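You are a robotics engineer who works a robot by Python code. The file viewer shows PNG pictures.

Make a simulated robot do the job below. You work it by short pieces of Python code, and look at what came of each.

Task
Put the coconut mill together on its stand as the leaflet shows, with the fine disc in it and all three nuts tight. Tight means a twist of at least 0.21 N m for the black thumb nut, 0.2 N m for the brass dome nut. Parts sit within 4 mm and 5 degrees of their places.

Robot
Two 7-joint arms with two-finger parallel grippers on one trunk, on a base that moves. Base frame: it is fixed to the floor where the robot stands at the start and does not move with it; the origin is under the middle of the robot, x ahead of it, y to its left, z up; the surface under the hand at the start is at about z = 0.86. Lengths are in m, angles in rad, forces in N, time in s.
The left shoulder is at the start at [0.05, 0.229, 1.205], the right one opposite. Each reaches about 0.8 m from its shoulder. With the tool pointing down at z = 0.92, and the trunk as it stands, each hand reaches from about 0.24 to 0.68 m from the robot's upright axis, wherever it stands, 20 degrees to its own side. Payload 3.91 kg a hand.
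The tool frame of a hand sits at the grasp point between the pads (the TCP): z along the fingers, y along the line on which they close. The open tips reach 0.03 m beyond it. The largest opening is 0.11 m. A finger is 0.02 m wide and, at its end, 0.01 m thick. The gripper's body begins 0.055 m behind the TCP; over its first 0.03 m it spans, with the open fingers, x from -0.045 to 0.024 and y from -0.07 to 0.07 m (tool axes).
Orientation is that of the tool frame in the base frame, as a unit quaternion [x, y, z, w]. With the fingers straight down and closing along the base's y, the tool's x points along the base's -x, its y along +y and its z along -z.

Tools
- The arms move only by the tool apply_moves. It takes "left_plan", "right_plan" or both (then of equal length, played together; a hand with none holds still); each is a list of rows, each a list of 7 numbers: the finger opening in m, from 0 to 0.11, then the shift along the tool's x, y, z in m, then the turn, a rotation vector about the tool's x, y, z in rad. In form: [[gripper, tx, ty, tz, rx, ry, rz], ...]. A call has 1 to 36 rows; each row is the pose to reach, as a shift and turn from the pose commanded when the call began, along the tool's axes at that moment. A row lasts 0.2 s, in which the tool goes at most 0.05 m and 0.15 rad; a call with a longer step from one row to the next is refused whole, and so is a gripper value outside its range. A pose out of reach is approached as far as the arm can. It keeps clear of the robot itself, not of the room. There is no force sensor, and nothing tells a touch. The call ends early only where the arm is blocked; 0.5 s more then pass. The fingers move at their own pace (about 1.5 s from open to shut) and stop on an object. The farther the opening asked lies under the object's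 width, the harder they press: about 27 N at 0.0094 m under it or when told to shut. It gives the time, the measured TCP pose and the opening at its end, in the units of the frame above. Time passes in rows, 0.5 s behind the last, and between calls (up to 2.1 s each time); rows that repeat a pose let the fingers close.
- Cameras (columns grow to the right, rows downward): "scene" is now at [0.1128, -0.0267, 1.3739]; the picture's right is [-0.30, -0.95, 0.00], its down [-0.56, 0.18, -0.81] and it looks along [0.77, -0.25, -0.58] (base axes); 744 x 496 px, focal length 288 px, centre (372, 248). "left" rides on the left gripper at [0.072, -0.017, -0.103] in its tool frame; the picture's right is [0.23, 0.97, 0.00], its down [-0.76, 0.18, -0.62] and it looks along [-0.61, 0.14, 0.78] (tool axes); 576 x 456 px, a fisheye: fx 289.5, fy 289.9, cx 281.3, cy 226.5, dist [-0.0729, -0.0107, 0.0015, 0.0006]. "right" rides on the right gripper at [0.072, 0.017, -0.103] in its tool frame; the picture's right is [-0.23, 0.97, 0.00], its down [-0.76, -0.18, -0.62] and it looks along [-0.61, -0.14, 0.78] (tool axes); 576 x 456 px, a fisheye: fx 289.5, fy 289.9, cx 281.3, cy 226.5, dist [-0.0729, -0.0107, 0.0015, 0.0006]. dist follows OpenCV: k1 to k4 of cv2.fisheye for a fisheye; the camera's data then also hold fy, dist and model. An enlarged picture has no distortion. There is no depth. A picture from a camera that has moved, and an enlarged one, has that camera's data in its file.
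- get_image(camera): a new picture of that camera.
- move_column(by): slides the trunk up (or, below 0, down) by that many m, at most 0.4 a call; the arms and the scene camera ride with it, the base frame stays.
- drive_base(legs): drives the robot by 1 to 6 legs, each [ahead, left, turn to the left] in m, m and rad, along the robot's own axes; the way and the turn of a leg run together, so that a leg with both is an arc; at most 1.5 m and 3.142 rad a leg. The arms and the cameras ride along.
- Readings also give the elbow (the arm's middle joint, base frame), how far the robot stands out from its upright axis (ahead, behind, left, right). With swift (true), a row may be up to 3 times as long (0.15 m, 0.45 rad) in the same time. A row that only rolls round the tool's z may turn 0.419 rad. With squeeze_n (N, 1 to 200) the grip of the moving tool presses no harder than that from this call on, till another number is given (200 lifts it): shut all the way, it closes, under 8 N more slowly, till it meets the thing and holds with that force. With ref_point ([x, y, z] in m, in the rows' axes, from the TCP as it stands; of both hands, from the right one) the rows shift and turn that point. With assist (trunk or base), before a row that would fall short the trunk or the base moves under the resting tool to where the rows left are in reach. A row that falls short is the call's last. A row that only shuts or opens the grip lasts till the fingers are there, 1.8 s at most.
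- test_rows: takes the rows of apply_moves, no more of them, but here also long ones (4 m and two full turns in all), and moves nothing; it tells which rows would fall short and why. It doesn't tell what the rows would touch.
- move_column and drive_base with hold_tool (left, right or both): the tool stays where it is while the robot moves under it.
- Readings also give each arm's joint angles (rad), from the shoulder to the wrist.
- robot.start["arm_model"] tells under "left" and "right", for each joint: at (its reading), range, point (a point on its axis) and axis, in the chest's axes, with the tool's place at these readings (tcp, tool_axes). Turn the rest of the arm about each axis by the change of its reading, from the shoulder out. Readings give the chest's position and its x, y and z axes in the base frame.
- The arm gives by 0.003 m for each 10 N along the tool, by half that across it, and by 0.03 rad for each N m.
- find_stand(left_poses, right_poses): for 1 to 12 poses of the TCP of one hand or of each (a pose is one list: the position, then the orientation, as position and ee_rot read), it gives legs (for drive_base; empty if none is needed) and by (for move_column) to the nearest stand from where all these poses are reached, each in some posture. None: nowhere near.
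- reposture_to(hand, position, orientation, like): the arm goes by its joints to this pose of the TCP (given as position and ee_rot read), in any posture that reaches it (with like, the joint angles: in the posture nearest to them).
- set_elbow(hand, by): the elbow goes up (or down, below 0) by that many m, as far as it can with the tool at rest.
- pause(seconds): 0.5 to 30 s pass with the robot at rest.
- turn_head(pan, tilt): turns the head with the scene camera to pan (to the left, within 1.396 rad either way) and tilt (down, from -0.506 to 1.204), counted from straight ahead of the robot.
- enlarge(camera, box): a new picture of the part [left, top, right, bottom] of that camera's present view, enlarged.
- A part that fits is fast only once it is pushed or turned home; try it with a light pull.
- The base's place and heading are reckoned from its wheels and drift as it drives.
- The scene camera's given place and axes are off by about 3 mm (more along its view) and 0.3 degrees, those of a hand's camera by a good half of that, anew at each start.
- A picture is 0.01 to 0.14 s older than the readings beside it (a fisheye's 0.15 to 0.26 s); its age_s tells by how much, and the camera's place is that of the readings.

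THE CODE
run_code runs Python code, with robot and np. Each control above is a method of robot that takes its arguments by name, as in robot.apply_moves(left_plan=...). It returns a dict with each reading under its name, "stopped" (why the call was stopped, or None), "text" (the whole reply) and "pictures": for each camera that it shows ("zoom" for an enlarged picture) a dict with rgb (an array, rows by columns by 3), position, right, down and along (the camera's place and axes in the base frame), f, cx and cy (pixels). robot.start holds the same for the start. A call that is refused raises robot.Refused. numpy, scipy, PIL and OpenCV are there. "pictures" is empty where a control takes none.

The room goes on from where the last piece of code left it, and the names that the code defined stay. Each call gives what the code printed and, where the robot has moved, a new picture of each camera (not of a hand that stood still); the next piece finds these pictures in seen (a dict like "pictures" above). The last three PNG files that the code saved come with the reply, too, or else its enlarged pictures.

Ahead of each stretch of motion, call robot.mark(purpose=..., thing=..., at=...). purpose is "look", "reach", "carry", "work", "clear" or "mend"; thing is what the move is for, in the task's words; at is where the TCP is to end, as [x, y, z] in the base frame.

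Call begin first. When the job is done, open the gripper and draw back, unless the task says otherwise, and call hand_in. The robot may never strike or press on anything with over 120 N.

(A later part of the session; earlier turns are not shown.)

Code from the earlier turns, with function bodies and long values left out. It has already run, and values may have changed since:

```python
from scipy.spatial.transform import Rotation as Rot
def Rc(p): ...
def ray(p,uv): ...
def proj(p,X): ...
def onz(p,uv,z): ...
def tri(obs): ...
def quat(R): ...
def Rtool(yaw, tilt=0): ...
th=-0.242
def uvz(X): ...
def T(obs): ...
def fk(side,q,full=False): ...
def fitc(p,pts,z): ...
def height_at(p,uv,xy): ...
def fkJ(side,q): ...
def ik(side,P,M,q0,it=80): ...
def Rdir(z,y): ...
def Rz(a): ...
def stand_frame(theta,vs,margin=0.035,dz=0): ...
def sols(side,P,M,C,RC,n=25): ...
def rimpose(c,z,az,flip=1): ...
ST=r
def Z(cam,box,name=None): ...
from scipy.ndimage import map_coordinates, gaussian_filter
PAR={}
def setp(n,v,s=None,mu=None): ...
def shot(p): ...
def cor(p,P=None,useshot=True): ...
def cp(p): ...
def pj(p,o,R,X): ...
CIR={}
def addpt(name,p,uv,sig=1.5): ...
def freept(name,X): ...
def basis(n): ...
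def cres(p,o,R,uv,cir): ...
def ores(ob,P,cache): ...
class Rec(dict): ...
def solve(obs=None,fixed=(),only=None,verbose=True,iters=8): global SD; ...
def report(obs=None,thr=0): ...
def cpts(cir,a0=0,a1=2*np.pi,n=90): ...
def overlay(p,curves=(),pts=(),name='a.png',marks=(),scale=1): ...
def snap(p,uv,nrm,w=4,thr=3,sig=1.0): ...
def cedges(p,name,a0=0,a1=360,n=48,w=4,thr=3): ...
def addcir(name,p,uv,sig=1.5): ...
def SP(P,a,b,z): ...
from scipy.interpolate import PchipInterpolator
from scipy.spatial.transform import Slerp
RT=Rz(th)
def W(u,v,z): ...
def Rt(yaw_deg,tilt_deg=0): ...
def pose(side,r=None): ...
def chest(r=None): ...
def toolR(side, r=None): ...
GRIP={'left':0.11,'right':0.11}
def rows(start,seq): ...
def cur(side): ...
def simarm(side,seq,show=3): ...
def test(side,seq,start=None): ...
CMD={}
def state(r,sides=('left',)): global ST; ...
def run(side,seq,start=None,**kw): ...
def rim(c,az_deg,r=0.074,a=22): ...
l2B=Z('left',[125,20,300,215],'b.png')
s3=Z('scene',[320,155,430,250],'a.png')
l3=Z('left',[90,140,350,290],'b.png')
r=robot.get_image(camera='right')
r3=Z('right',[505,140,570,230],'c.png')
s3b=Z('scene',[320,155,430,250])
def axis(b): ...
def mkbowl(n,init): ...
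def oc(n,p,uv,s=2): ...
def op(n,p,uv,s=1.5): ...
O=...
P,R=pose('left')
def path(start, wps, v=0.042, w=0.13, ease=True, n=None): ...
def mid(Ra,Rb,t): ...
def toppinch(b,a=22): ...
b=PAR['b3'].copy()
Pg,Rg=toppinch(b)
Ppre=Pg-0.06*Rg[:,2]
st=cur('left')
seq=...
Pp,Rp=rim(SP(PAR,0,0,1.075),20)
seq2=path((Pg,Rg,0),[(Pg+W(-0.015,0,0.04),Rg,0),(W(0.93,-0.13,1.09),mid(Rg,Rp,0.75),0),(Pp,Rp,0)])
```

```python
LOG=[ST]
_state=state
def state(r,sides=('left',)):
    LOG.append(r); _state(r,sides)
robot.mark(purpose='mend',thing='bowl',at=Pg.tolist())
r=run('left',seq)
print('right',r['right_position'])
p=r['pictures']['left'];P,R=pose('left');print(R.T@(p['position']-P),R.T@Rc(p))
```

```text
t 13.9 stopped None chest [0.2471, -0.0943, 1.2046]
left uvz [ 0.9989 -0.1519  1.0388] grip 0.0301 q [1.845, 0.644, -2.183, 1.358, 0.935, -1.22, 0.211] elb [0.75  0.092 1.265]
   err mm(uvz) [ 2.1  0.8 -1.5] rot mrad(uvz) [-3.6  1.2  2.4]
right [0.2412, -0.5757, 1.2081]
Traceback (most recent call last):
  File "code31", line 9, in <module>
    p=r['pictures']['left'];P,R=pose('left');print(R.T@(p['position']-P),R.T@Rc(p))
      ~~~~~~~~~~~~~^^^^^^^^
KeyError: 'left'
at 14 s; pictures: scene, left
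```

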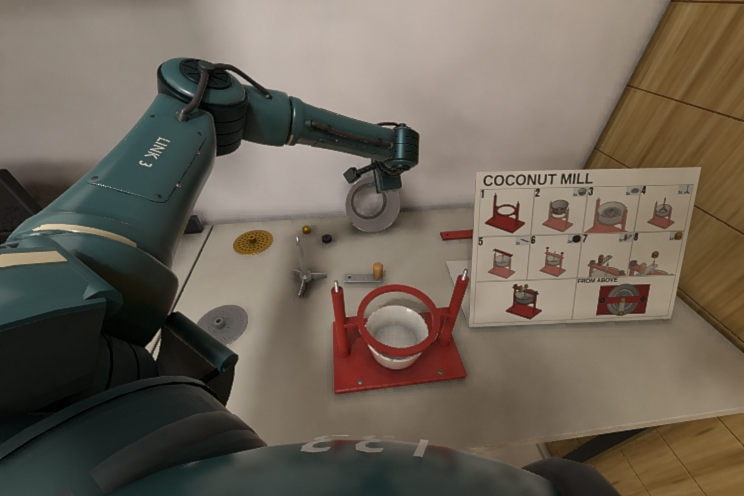

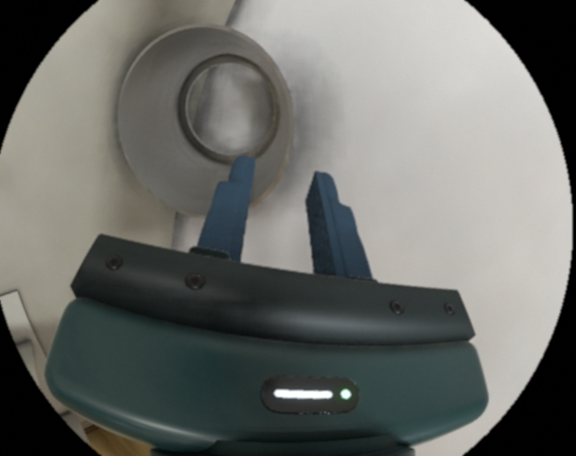

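```python
p=seen['left'];P,R=pose('left');print(R.T@(p['position']-P),R.T@Rc(p))
s4=Z('scene',[335,160,420,240]);l4=Z('left',[110,15,305,225])
print(s4['position'],seen['scene']['position'])
overlay(s4,['b3o','b3i','b3f'],[],'a.png',scale=2);overlay(l4,['b3o','b3i'],[],'b.png',scale=2)
```

```text
[ 0.0723 -0.0166 -0.1028] [[ 0.2257 -0.7623 -0.6066]
 [ 0.9742  0.1751  0.1424]
 [-0.0023 -0.623   0.7822]]
[ 0.3429 -0.1486  1.3643] [ 0.3429 -0.1486  1.3643]
at 14 s; pictures: a.png, b.png
```

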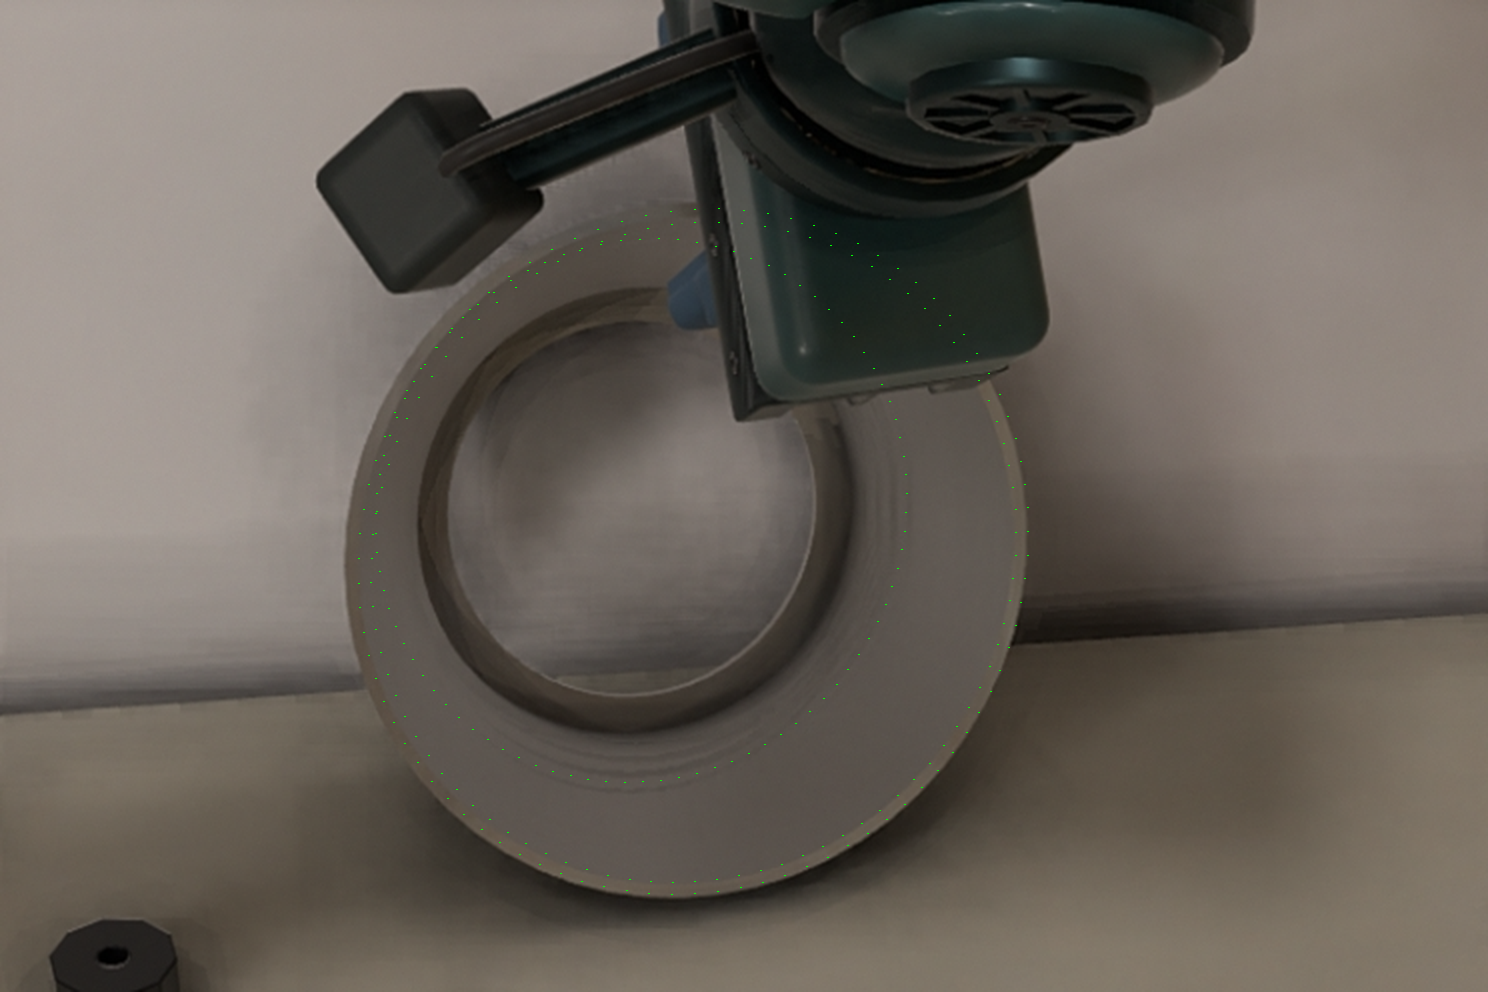

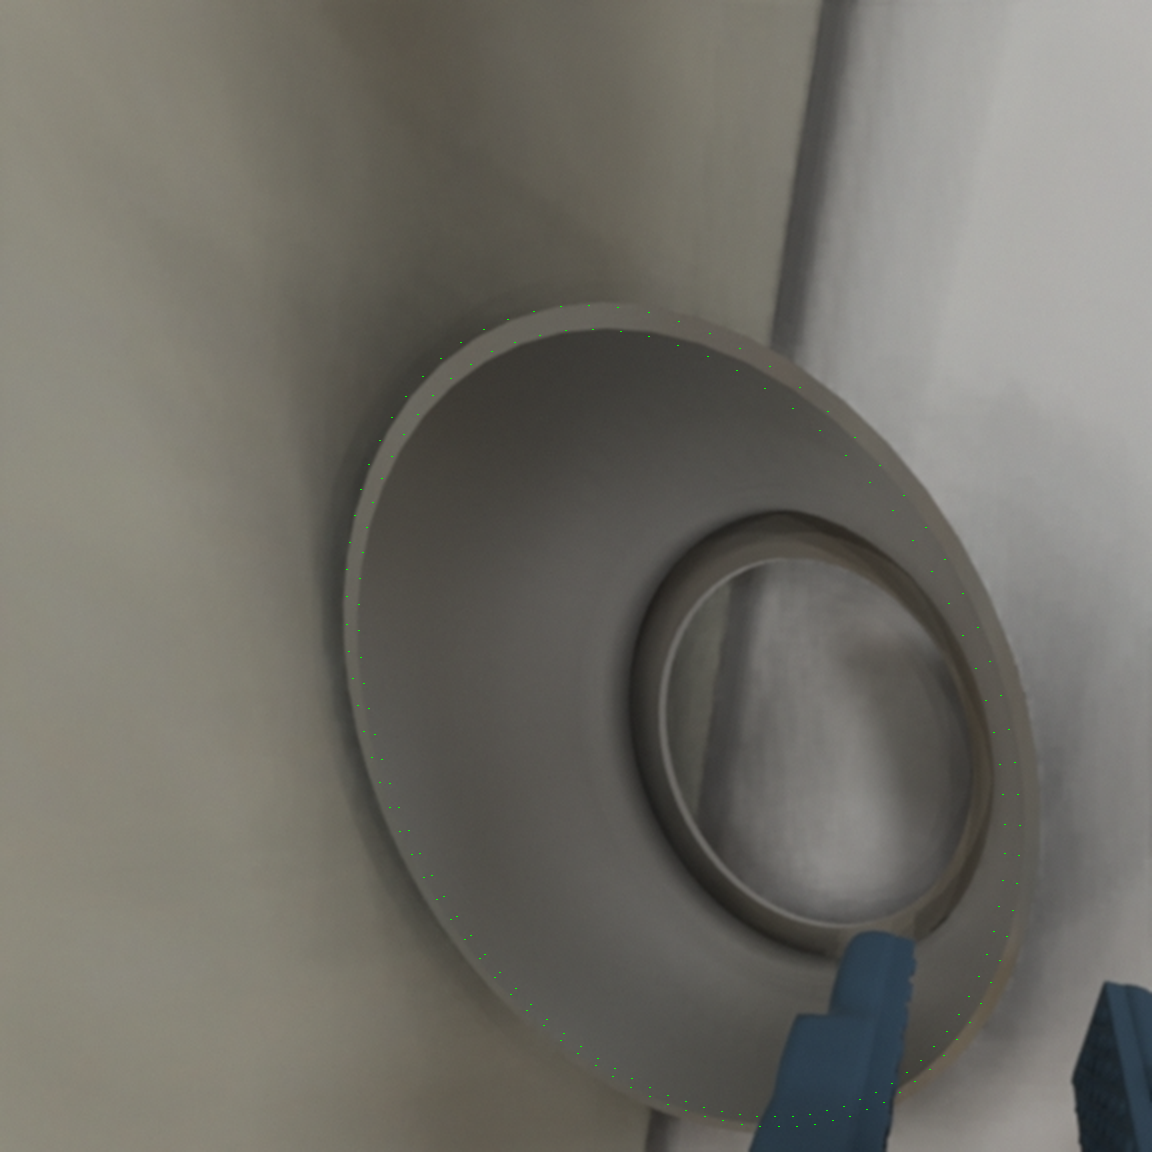

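```python
setp('ledge',[0.044,0.062])
CIR['ledge']=lambda P:(P['bowl']-[0,0,P['ledge'][1]],P['ledge'][0])
def mkbowl(n,init):
    setp(n,init)
    CIR[n+'o']=lambda P:(P[n][:3]+0,P['bdim'][0],axis(P[n])); CIR[n+'i']=lambda P:(P[n][:3]+0,P['bdim'][1],axis(P[n]))
    CIR[n+'f']=lambda P:(P[n][:3]-P['bdim'][3]*axis(P[n]),P['bdim'][2],axis(P[n])); CIR[n+'s']=lambda P:(P[n][:3]-0.064*axis(P[n]),0.055,axis(P[n]))
    CIR[n+'l']=lambda P:(P[n][:3]-P['ledge'][1]*axis(P[n]),P['ledge'][0],axis(P[n]))
mkbowl('b3',PAR['b3'])
h=lambda L:(np.array(L,float)+0.5)/2-0.5
addcir('ledge',l2B,[(385,250),(340,275),(323,325),(340,390),(380,440),(430,453),(470,425),(488,370),(470,305),(430,265)],2)
addcir('b3o',s4,h([(345,560),(362,435),(420,335),(500,260),(420,775),(520,855),(670,897),(810,868),(930,785),(1005,665),(1027,540),(1005,400)]),2)
addcir('b3l',s4,h([(447,520),(470,410),(540,345),(630,321),(480,630),(560,682),(630,694),(720,670),(790,595),(816,500)]),2)
addcir('b3o',l4,h([(344,620),(365,470),(440,362),(530,313),(610,302),(720,332),(830,390),(930,500),(1000,620),(1035,740),(1035,900),(980,1025),(380,800),(460,960),(560,1060),(680,1115)]),2)
addcir('b3i',l4,h([(358,600),(385,470),(470,367),(600,329),(700,346),(800,392),(890,480)]),2)
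addcir('b3l',l4,h([(661,715),(680,620),(740,568),(790,558),(870,578),(930,645),(972,760),(950,865),(840,925),(760,895),(690,820)]),2)
addpt('nut1',s4,h((113,955)))
solve(iters=10); report(thr=1.2)
b=PAR['b3'];print(uvz(b[:3]),uvz(axis(b)),'lowest rim z',cpts(CIR['b3o'](PAR))[:,2].min(),'flange',cpts(CIR['b3f'](PAR))[:,2].min(),'skirt u max',max(uvz(x)[0] for x in cpts(CIR['b3s'](PAR))))
overlay(s4,['b3o','b3i','b3l'],[],'a.png',scale=1);overlay(l4,['b3o','b3i','b3l'],[],'b.png',scale=1)
```

```text
cost 67.1
cam_scene [-0.0017  0.001   0.0008 -0.0053 -0.0028 -0.0021] +- [1.5 1.4 1.6 1.6 1.9 1.9]
cam_left [-0.0006 -0.0003 -0.001  -0.0024  0.0002  0.0007] +- [0.8 0.8 1.7 1.9 1.7 1.9]
cam_right [ 0.0001 -0.0003 -0.0015 -0.0012  0.0015 -0.0012] +- [1.3 1.2 1.8 2.  1.9 1.9]
base0 [ 0.0002  0.004  -0.0104] +- [1.4 1.5 1.9]
stand [ 0.5897 -0.2881 -0.2489] +- [1.  1.  2.8]
stdim [0.0939 0.07   0.0571 0.8708 1.0428 1.0625 0.9656 0.0681 0.0568] +- [0.4 0.3 0.3 2.  1.7 1.7 1.8 0.4 0.3]
bowl [ 0.9117 -0.4335  0.9228] +- [1.1 1.2 1.7]
bdim [0.076  0.073  0.0631 0.0489 0.0571 0.064 ] +- [0.3 0.2 0.3 0.5 2.2 1.9]
b3 [ 0.956  -0.3883  0.9348  3.0084  0.3916] +- [1.4 1.2 1.7 6.7 6.3]
ledge [0.0438 0.0643] +- [0.2 0.8]
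p studR right 316 n 2 rms px 1.86 [-2.6 -0.3]
p postL left 626 n 2 rms px 1.51 [-2.1  0.2]
p postR right 832 n 2 rms px 1.90 [-0.5  2.6]
c rimi scene 2382 n 13 rms px 1.23 mean -0.54
c rimo scene 2382 n 5 rms px 1.28 mean -0.10
c fl scene 3177 n 7 rms px 1.38 mean -0.30
c rimi left 516 n 13 rms px 1.62 mean 0.21
c rimo left 516 n 7 rms px 1.42 mean -0.63
c ledge left 516 n 10 rms px 2.10 mean -0.98
c b3o scene 1787 n 12 rms px 1.25 mean 0.81
c b3l scene 1787 n 10 rms px 1.47 mean 0.83
c b3o left 449 n 16 rms px 1.50 mean -0.21
[ 1.0212 -0.1479  0.9348] [-0.9188 -0.1004  0.3817] lowest rim z 0.8645661494049119 flange 0.8578014642179139 skirt u max 1.1017392853629573
at 14 s; pictures: a.png, b.png
```

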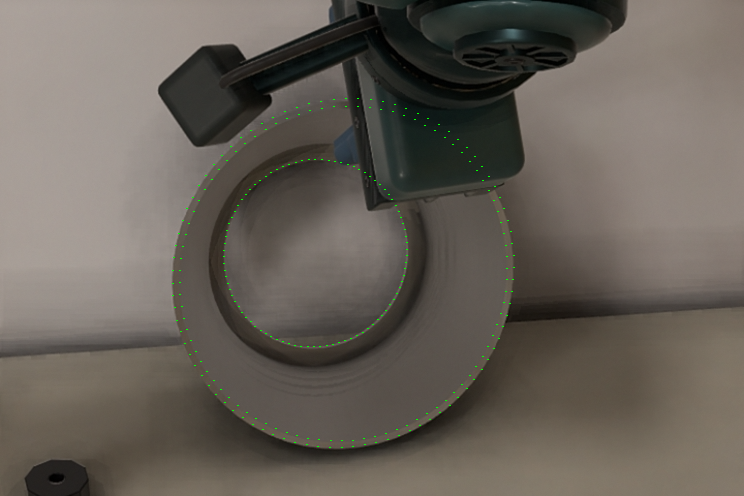

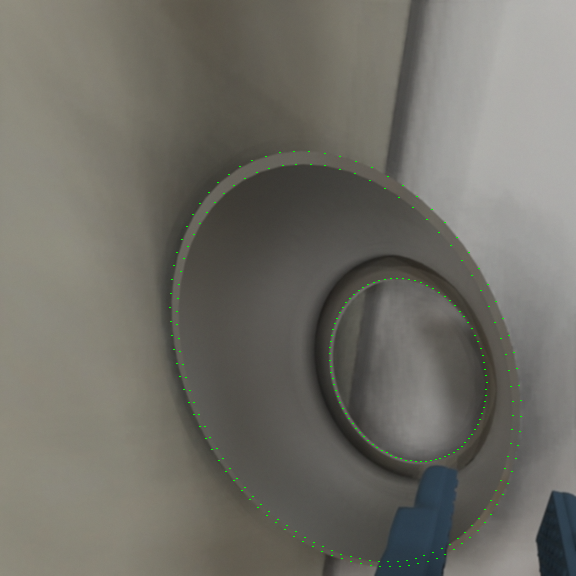

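```python
def toppinch(b,a=22):
    ax=axis(b);d=np.array([0,0,1.])-ax*ax[2];d/=np.linalg.norm(d);a=np.radians(a)
    return b[:3]+0.0745*d,Rdir(-d*np.sin(a)-ax*np.cos(a),d)
Pg,Rg=toppinch(PAR['b3']);st=cur('left')
print('offset of present TCP in grasp frame',Rg.T@(st[0]-Pg))
seq=path(st,[(Pg-0.035*Rg[:,2],Rg,0.03),(Pg,Rg,0.03)],v=0.018)
seq+=[(Pg,Rg,0.016),(Pg,Rg,0.009)]
r=run('left',seq)
l5=Z('left',[200,120,360,280],'a.png');s5=Z('scene',[335,160,420,240],'b.png')
```

```text
offset of present TCP in grasp frame [-0.0016 -0.0106 -0.0611]
t 16.1 stopped None chest [0.2471, -0.0943, 1.2046]
left uvz [ 1.0499 -0.1451  1.0062] grip 0.0081 q [1.721, 0.614, -2.129, 1.061, 1.065, -1.03, -0.044] elb [0.752 0.078 1.231]
   err mm(uvz) [ 0.4 -0.3  2.6] rot mrad(uvz) [-0.9 -2.9 -2.5]
at 16 s; pictures: scene, left, a.png, b.png
```

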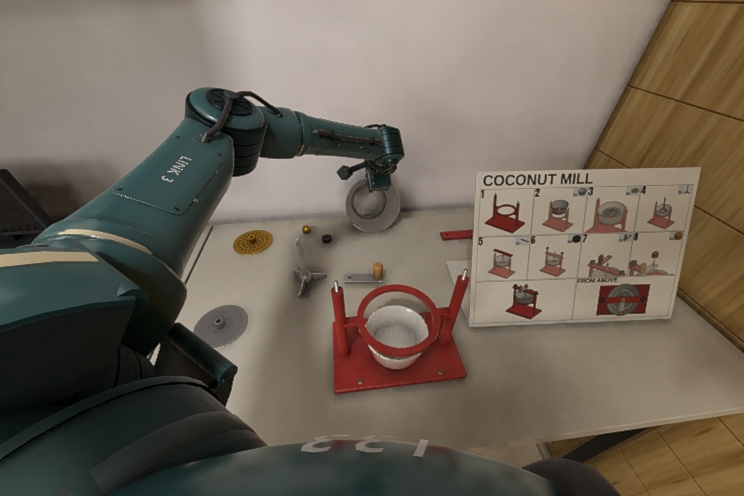

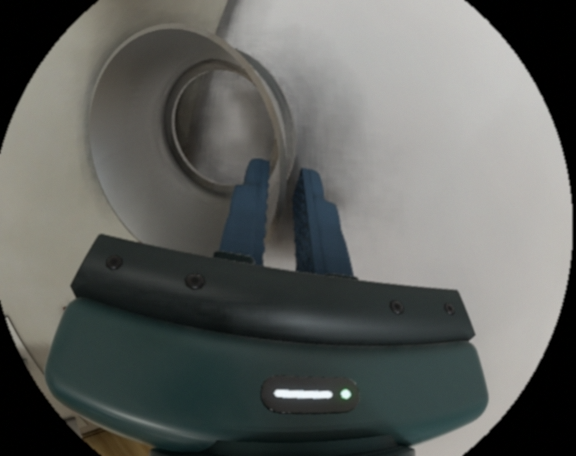

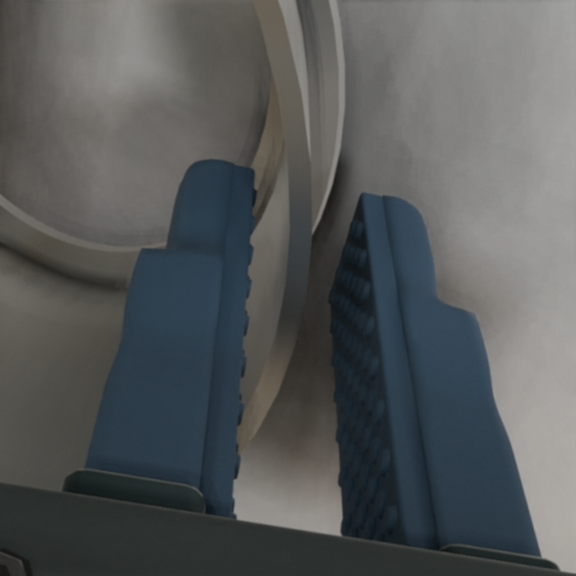

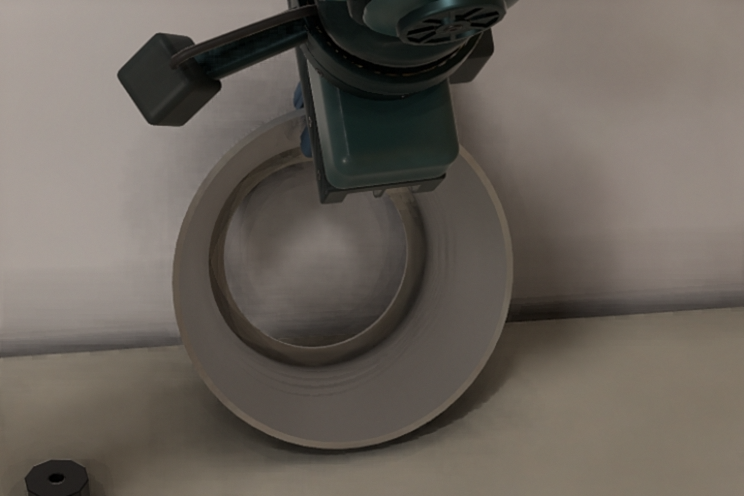

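```python
print(l5['age_s'],l5['position'])
l5=Z('left',[200,120,360,280],'a.png');print(l5['age_s'],l5['position'])
P,R=pose('left')
def tipsat(g,side='left'):
    P,R=pose(side);return [P+R@np.array([x,s*g/2,0.03]) for x in(-.01,.01) for s in(-1,1)]
overlay(l5,['b3o','b3i'],tipsat(0.009),'a.png',scale=2)
r=robot.get_image(camera='left');print(r)
```

```text
0.196 [ 0.91   -0.3073  1.0652]
0.196 [ 0.91   -0.3073  1.0652]
{'stopped': None, 'text': 'taken', 'taken': '', 'pictures': {'left': {'position': array([ 0.91  , -0.3073,  1.0652]), 'right': array([0.7054, 0.134 , 0.696 ]), 'down': array([-0.4204, -0.7114,  0.5631]), 'along': array([ 0.5707, -0.6899, -0.4455]), 'f': 289.5, 'cx': 281.3, 'cy': 226.5, 'fy': 289.9, 'dist': array([-0.0729, -0.0107,  0.0015,  0.0006]), 'model': 'fisheye', 'age_s': 0.196, 'rgb': array([[[1, 0, 0],
        [0, 1, 0],
        [1, 2, 0],
        ...,
        [1, 0, 0],
        [0, 0, 0],
        [1, 0, 0]],

       [[0, 0, 0],
        [0, 0, 0],
        [0, 0, 0],
        ...,
        [0, 0, 0],
        [0, 0, 0],
        [1, 1, 0]],

       [[1, 1, 1],
        [1, 1, 0],
        [1, 1, 1],
        ...,
        [0, 0, 0],
        [0, 0, 0],
        [2, 2, 1]],

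       ...,

       [[0, 0, 0],
        [0, 0, 0],
        [0, 0, 0],
        ...,
        [0, 0, 0],
        [0, 0, 0],
        [0, 0, 0]],

       [[1, 0, 0],
        [0, 0, 0],
        [0, 0, 0],
        ...,
        [0, 1, 1],
        [0, 0, 0],
        [1, 0, 1]],

       [[0, 0, 0],
        [1, 0, 1],
        [1, 0, 1],
        ...,
        [1, 1, 1],
        [1, 0, 1],
        [0, 0, 0]]], shape=(456, 576, 3), dtype=uint8)}}}
at 16 s; pictures: a.png
```

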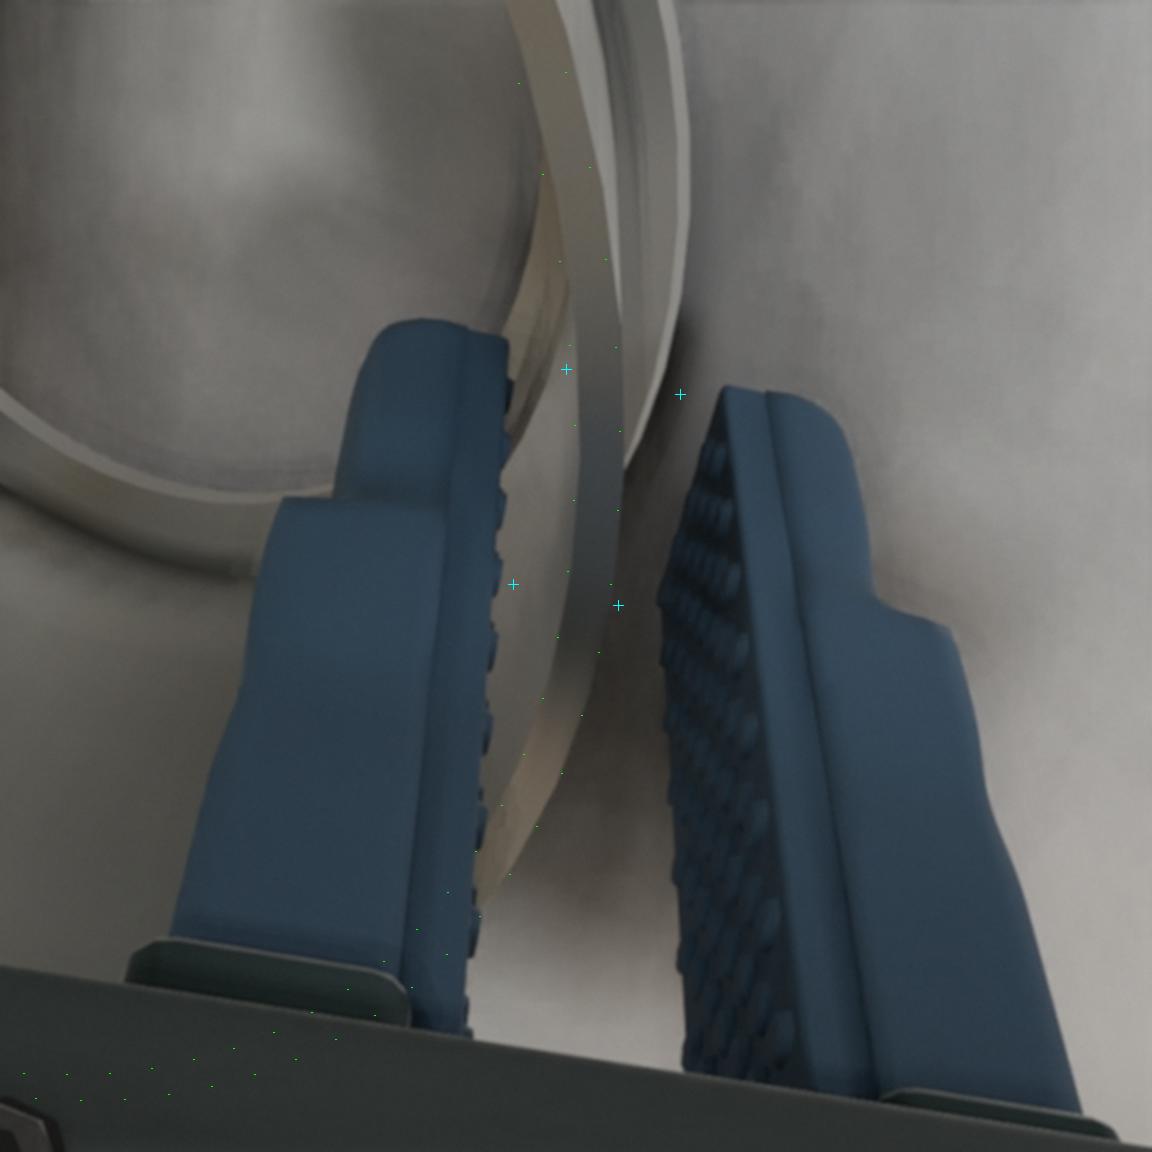

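```python
def rel(side,rws,**kw):
    r=robot.apply_moves(**{side+'_plan':[list(map(float,x)) for x in rws]},**kw)
    P,R,_=CMD[side];x=np.array(rws[-1],float);CMD[side]=(P+R@x[1:4],R@Rot.from_rotvec(x[4:]).as_matrix(),x[0]);GRIP[side]=x[0];state(r,(side,))
    if 'short' in r['text'] or r['stopped']: print(r['text'])
    return r
r=rel('left',[[0.009,0,-0.0018,0,0,0,0],[0.005,0,-0.0018,0,0,0,0],[0.005,0,-0.0018,0,0,0,0]])
if r['left_gripper_width']<0.0065:
    r=rel('left',[[0.0015,0,0,0,0,0,0]]*3)
l5=Z('left',[200,120,360,280],'a.png');s5=Z('scene',[335,160,420,240],'b.png')
```

```text
t 17.3 stopped None chest [0.2471, -0.0943, 1.2046]
left uvz [ 1.0481 -0.1449  1.005 ] grip 0.0044 q [1.719, 0.614, -2.129, 1.066, 1.061, -1.031, -0.037] elb [0.752 0.078 1.231]
   err mm(uvz) [-0.2  0.1  2.7] rot mrad(uvz) [-0.9 -2.9 -2.5]
t 18.3 stopped None chest [0.2472, -0.0944, 1.2046]
left uvz [ 1.048  -0.1448  1.0045] grip 0.0023 q [1.719, 0.614, -2.129, 1.066, 1.063, -1.031, -0.038] elb [0.752 0.078 1.231]
   err mm(uvz) [-0.2  0.2  2.2] rot mrad(uvz) [ 3.2 -0.3 -2.1]
at 18 s; pictures: scene, left, a.png, b.png
```

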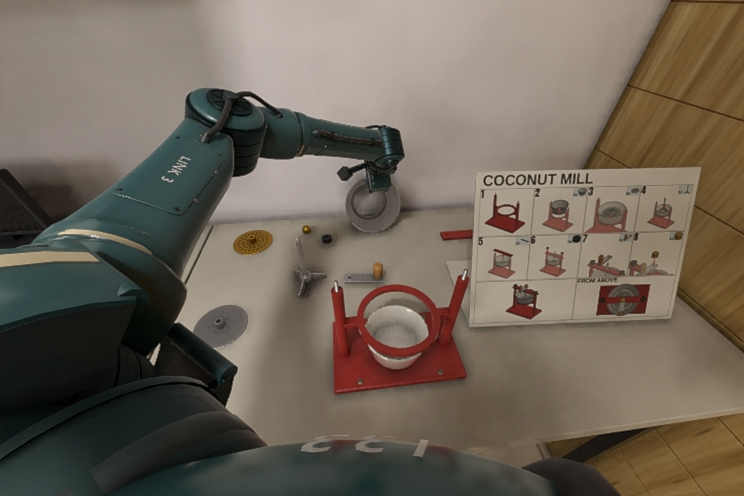

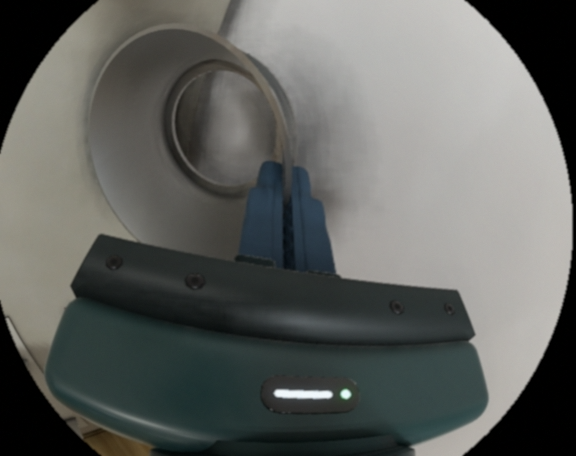

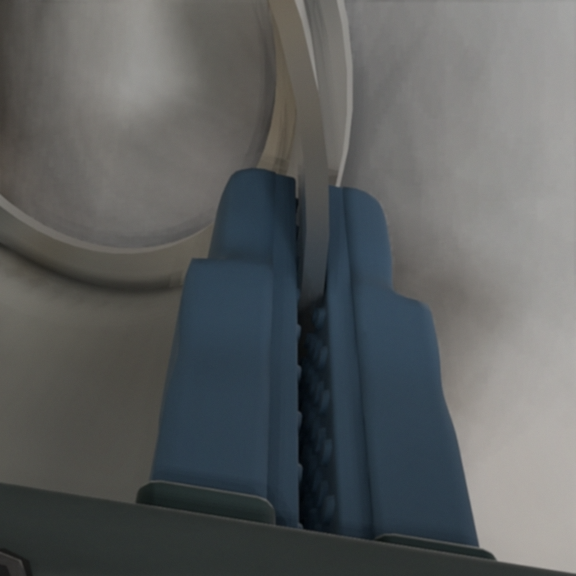

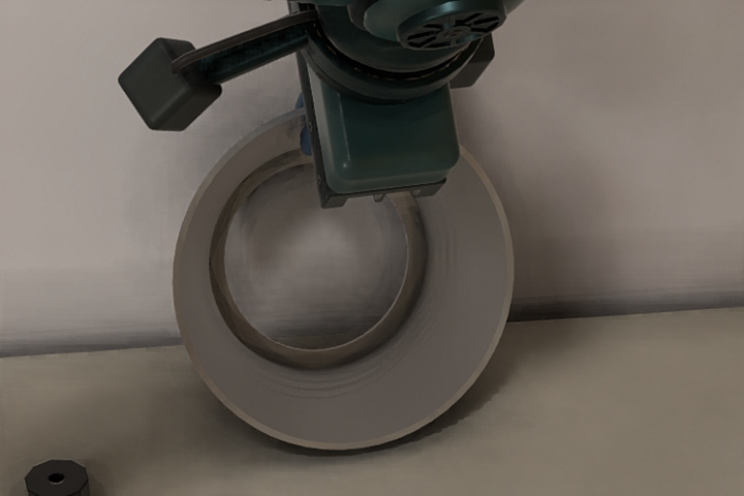

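```python
r=rel('left',[[0.0004,0,0,0,0,0,0]]*3)
if r['left_gripper_width']>0.0008:
    st=cur('left');Pp,Rp=rim(SP(PAR,0,0,1.075),20,r=0.0745)
    seq=path(st,[(st[0]+W(-0.008,0,0.018),st[1],0.0004,0.012),(st[0]+W(-0.035,0.004,0.025),mid(st[1],Rp,0.5),0.0004)],w=0.1)
    r=run('left',seq)
l5=Z('left',[100,0,360,280],'a.png');s5=Z('scene',[325,150,430,250],'b.png')
```

```text
t 19.1 stopped None chest [0.2472, -0.0944, 1.2046]
left uvz [ 1.0481 -0.1447  1.0045] grip 0.0023 q [1.719, 0.614, -2.129, 1.066, 1.063, -1.031, -0.038] elb [0.752 0.078 1.231]
   err mm(uvz) [-0.1  0.2  2.2] rot mrad(uvz) [ 3.2 -0.3 -2.1]
t 21.8 stopped None chest [0.2469, -0.0951, 1.206]
left uvz [ 1.0132 -0.1411  1.0282] grip 0.0023 q [1.688, 0.559, -1.869, 0.693, 1.658, -1.361, -0.522] elb [0.748 0.059 1.233]
   err mm(uvz) [ 0.1 -0.4 -1.3] rot mrad(uvz) [-1.   1.7  3.7]
at 22 s; pictures: scene, left, a.png, b.png
```

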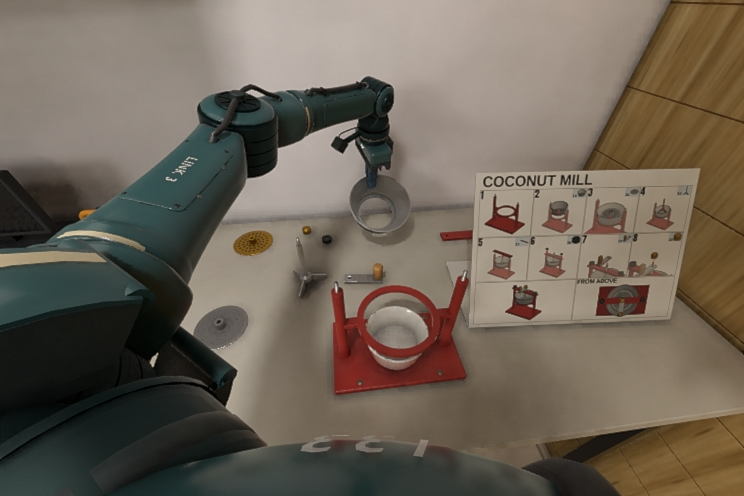

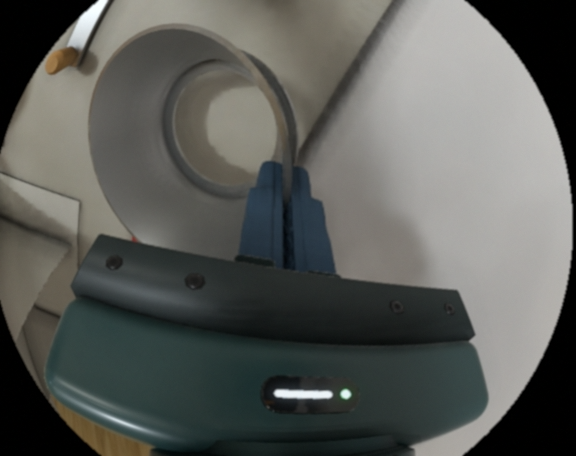

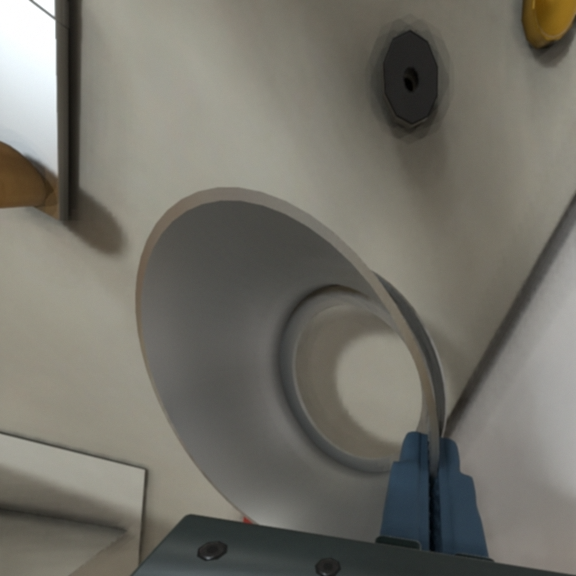

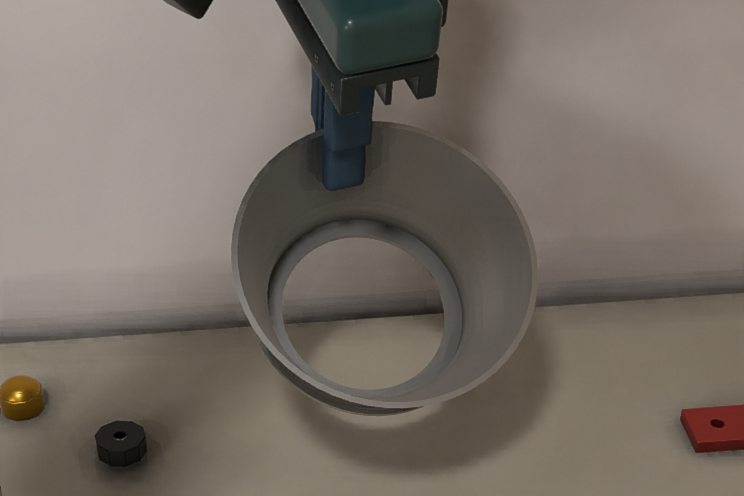

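```python
st=cur('left');Pp,Rp=rim(SP(PAR,0,0,1.062),20,r=0.0745)
seq=path(st,[(W(0.945,-0.128,1.07),mid(st[1],Rp,0.8),0.0004),(W(0.80,-0.115,1.082),Rp,0.0004),(Pp,Rp,0.0004)],v=0.036,w=0.11)
seq+=seq[-1:]
simarm('left',seq)
robot.mark(purpose='carry',thing='bowl',at=(Pp-[0,0,0.048]).tolist())
r=run('left',seq)
```

```text
0 [ 1.01  -0.14   1.034] [ 1.69  0.54 -1.85  0.64  1.7  -1.41 -0.56] elb [0.749 0.052 1.232] wr [ 0.98  -0.14   1.222] 
3 [ 0.966 -0.131  1.064] [ 1.7   0.56 -1.76  0.57  1.88 -1.67 -0.57] elb [0.749 0.057 1.239] wr [ 0.994 -0.118  1.252] 
6 [ 0.886 -0.121  1.078] [ 1.74  0.81 -1.7   1.09  1.99 -1.69 -0.25] elb [0.754 0.133 1.242] wr [ 0.942 -0.1    1.258] 
9 [ 0.777 -0.114  1.08 ] [ 1.77  1.   -1.68  1.62  2.06 -1.59  0.09] elb [0.744 0.193 1.239] wr [ 0.844 -0.09   1.256] 
12 [ 0.712 -0.113  1.062] [ 1.75  1.06 -1.69  1.89  2.04 -1.47  0.27] elb [0.74  0.21  1.234] wr [ 0.778 -0.089  1.238] 
13 [ 0.712 -0.113  1.062] [ 1.75  1.06 -1.69  1.89  2.04 -1.47  0.27] elb [0.74  0.21  1.234] wr [ 0.778 -0.089  1.238] 
t 24.8 stopped None chest [0.2464, -0.0948, 1.205]
left uvz [ 0.711  -0.1093  1.0608] grip 0.0023 q [1.775, 1.065, -1.717, 1.899, 2.037, -1.468, 0.265] elb [0.738 0.214 1.236]
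   err mm(uvz) [-0.6  3.6 -1.2] rot mrad(uvz) [ 5.  -6.9 -3.9]
at 25 s; pictures: scene, left
```

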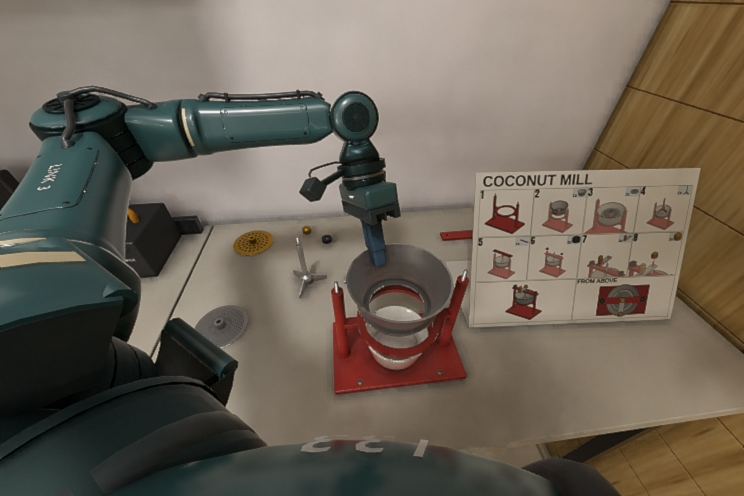

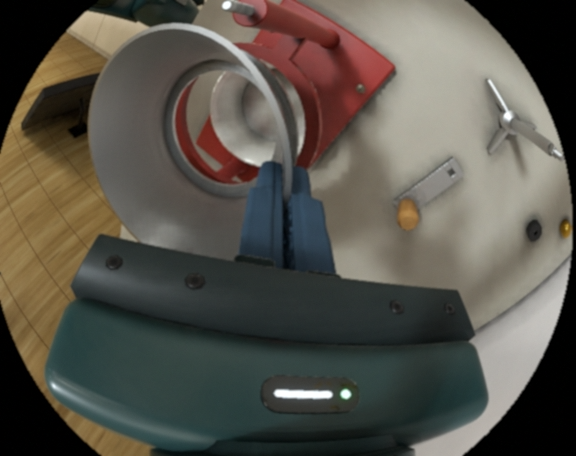

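```python
s6=Z('scene',[325,235,480,395]);l6=Z('left',[140,0,400,200]);r6=Z('right',[470,35,555,135])
P,R=pose('left');ax=-R[:,2]*np.cos(np.radians(22))-R[:,1]*np.sin(np.radians(22));print(ax)
def axis(b):
    if len(b)==5: return np.array([np.cos(b[4])*np.cos(b[3]),np.cos(b[4])*np.sin(b[3]),np.sin(b[4])])
def axt(b): v=np.array([b[3],b[4],1.]); return v/np.linalg.norm(v)
def mkbowl2(n,init):
    setp(n,init)
    CIR[n+'o']=lambda P:(P[n][:3]+0,P['bdim'][0],axt(P[n])); CIR[n+'i']=lambda P:(P[n][:3]+0,P['bdim'][1],axt(P[n]))
    CIR[n+'f']=lambda P:(P[n][:3]-P['bdim'][3]*axt(P[n]),P['bdim'][2],axt(P[n])); CIR[n+'s']=lambda P:(P[n][:3]-0.064*axt(P[n]),0.055,axt(P[n]))
    CIR[n+'l']=lambda P:(P[n][:3]-P['ledge'][1]*axt(P[n]),P['ledge'][0],axt(P[n]))
d=R[:,1]*np.cos(np.radians(22))-R[:,2]*np.sin(np.radians(22))
mkbowl2('b6',[*(P-0.0745*d),ax[0],ax[1]])
SPT=['scFL','scFR','scBL','scBR','studL','studR','postL','postR']
overlay(s6,['b6o','b6i','b6l','ringo'],SPT,'a.png',scale=2);overlay(l6,['b6o','b6i','b6l','ringo'],SPT+['sq'],'b.png',scale=2);overlay(r6,['b6o','b6f','b6s','ringo'],SPT,'c.png',scale=2)
```

```text
[-0.0079 -0.0032  1.    ]
at 25 s; pictures: a.png, b.png, c.png
```

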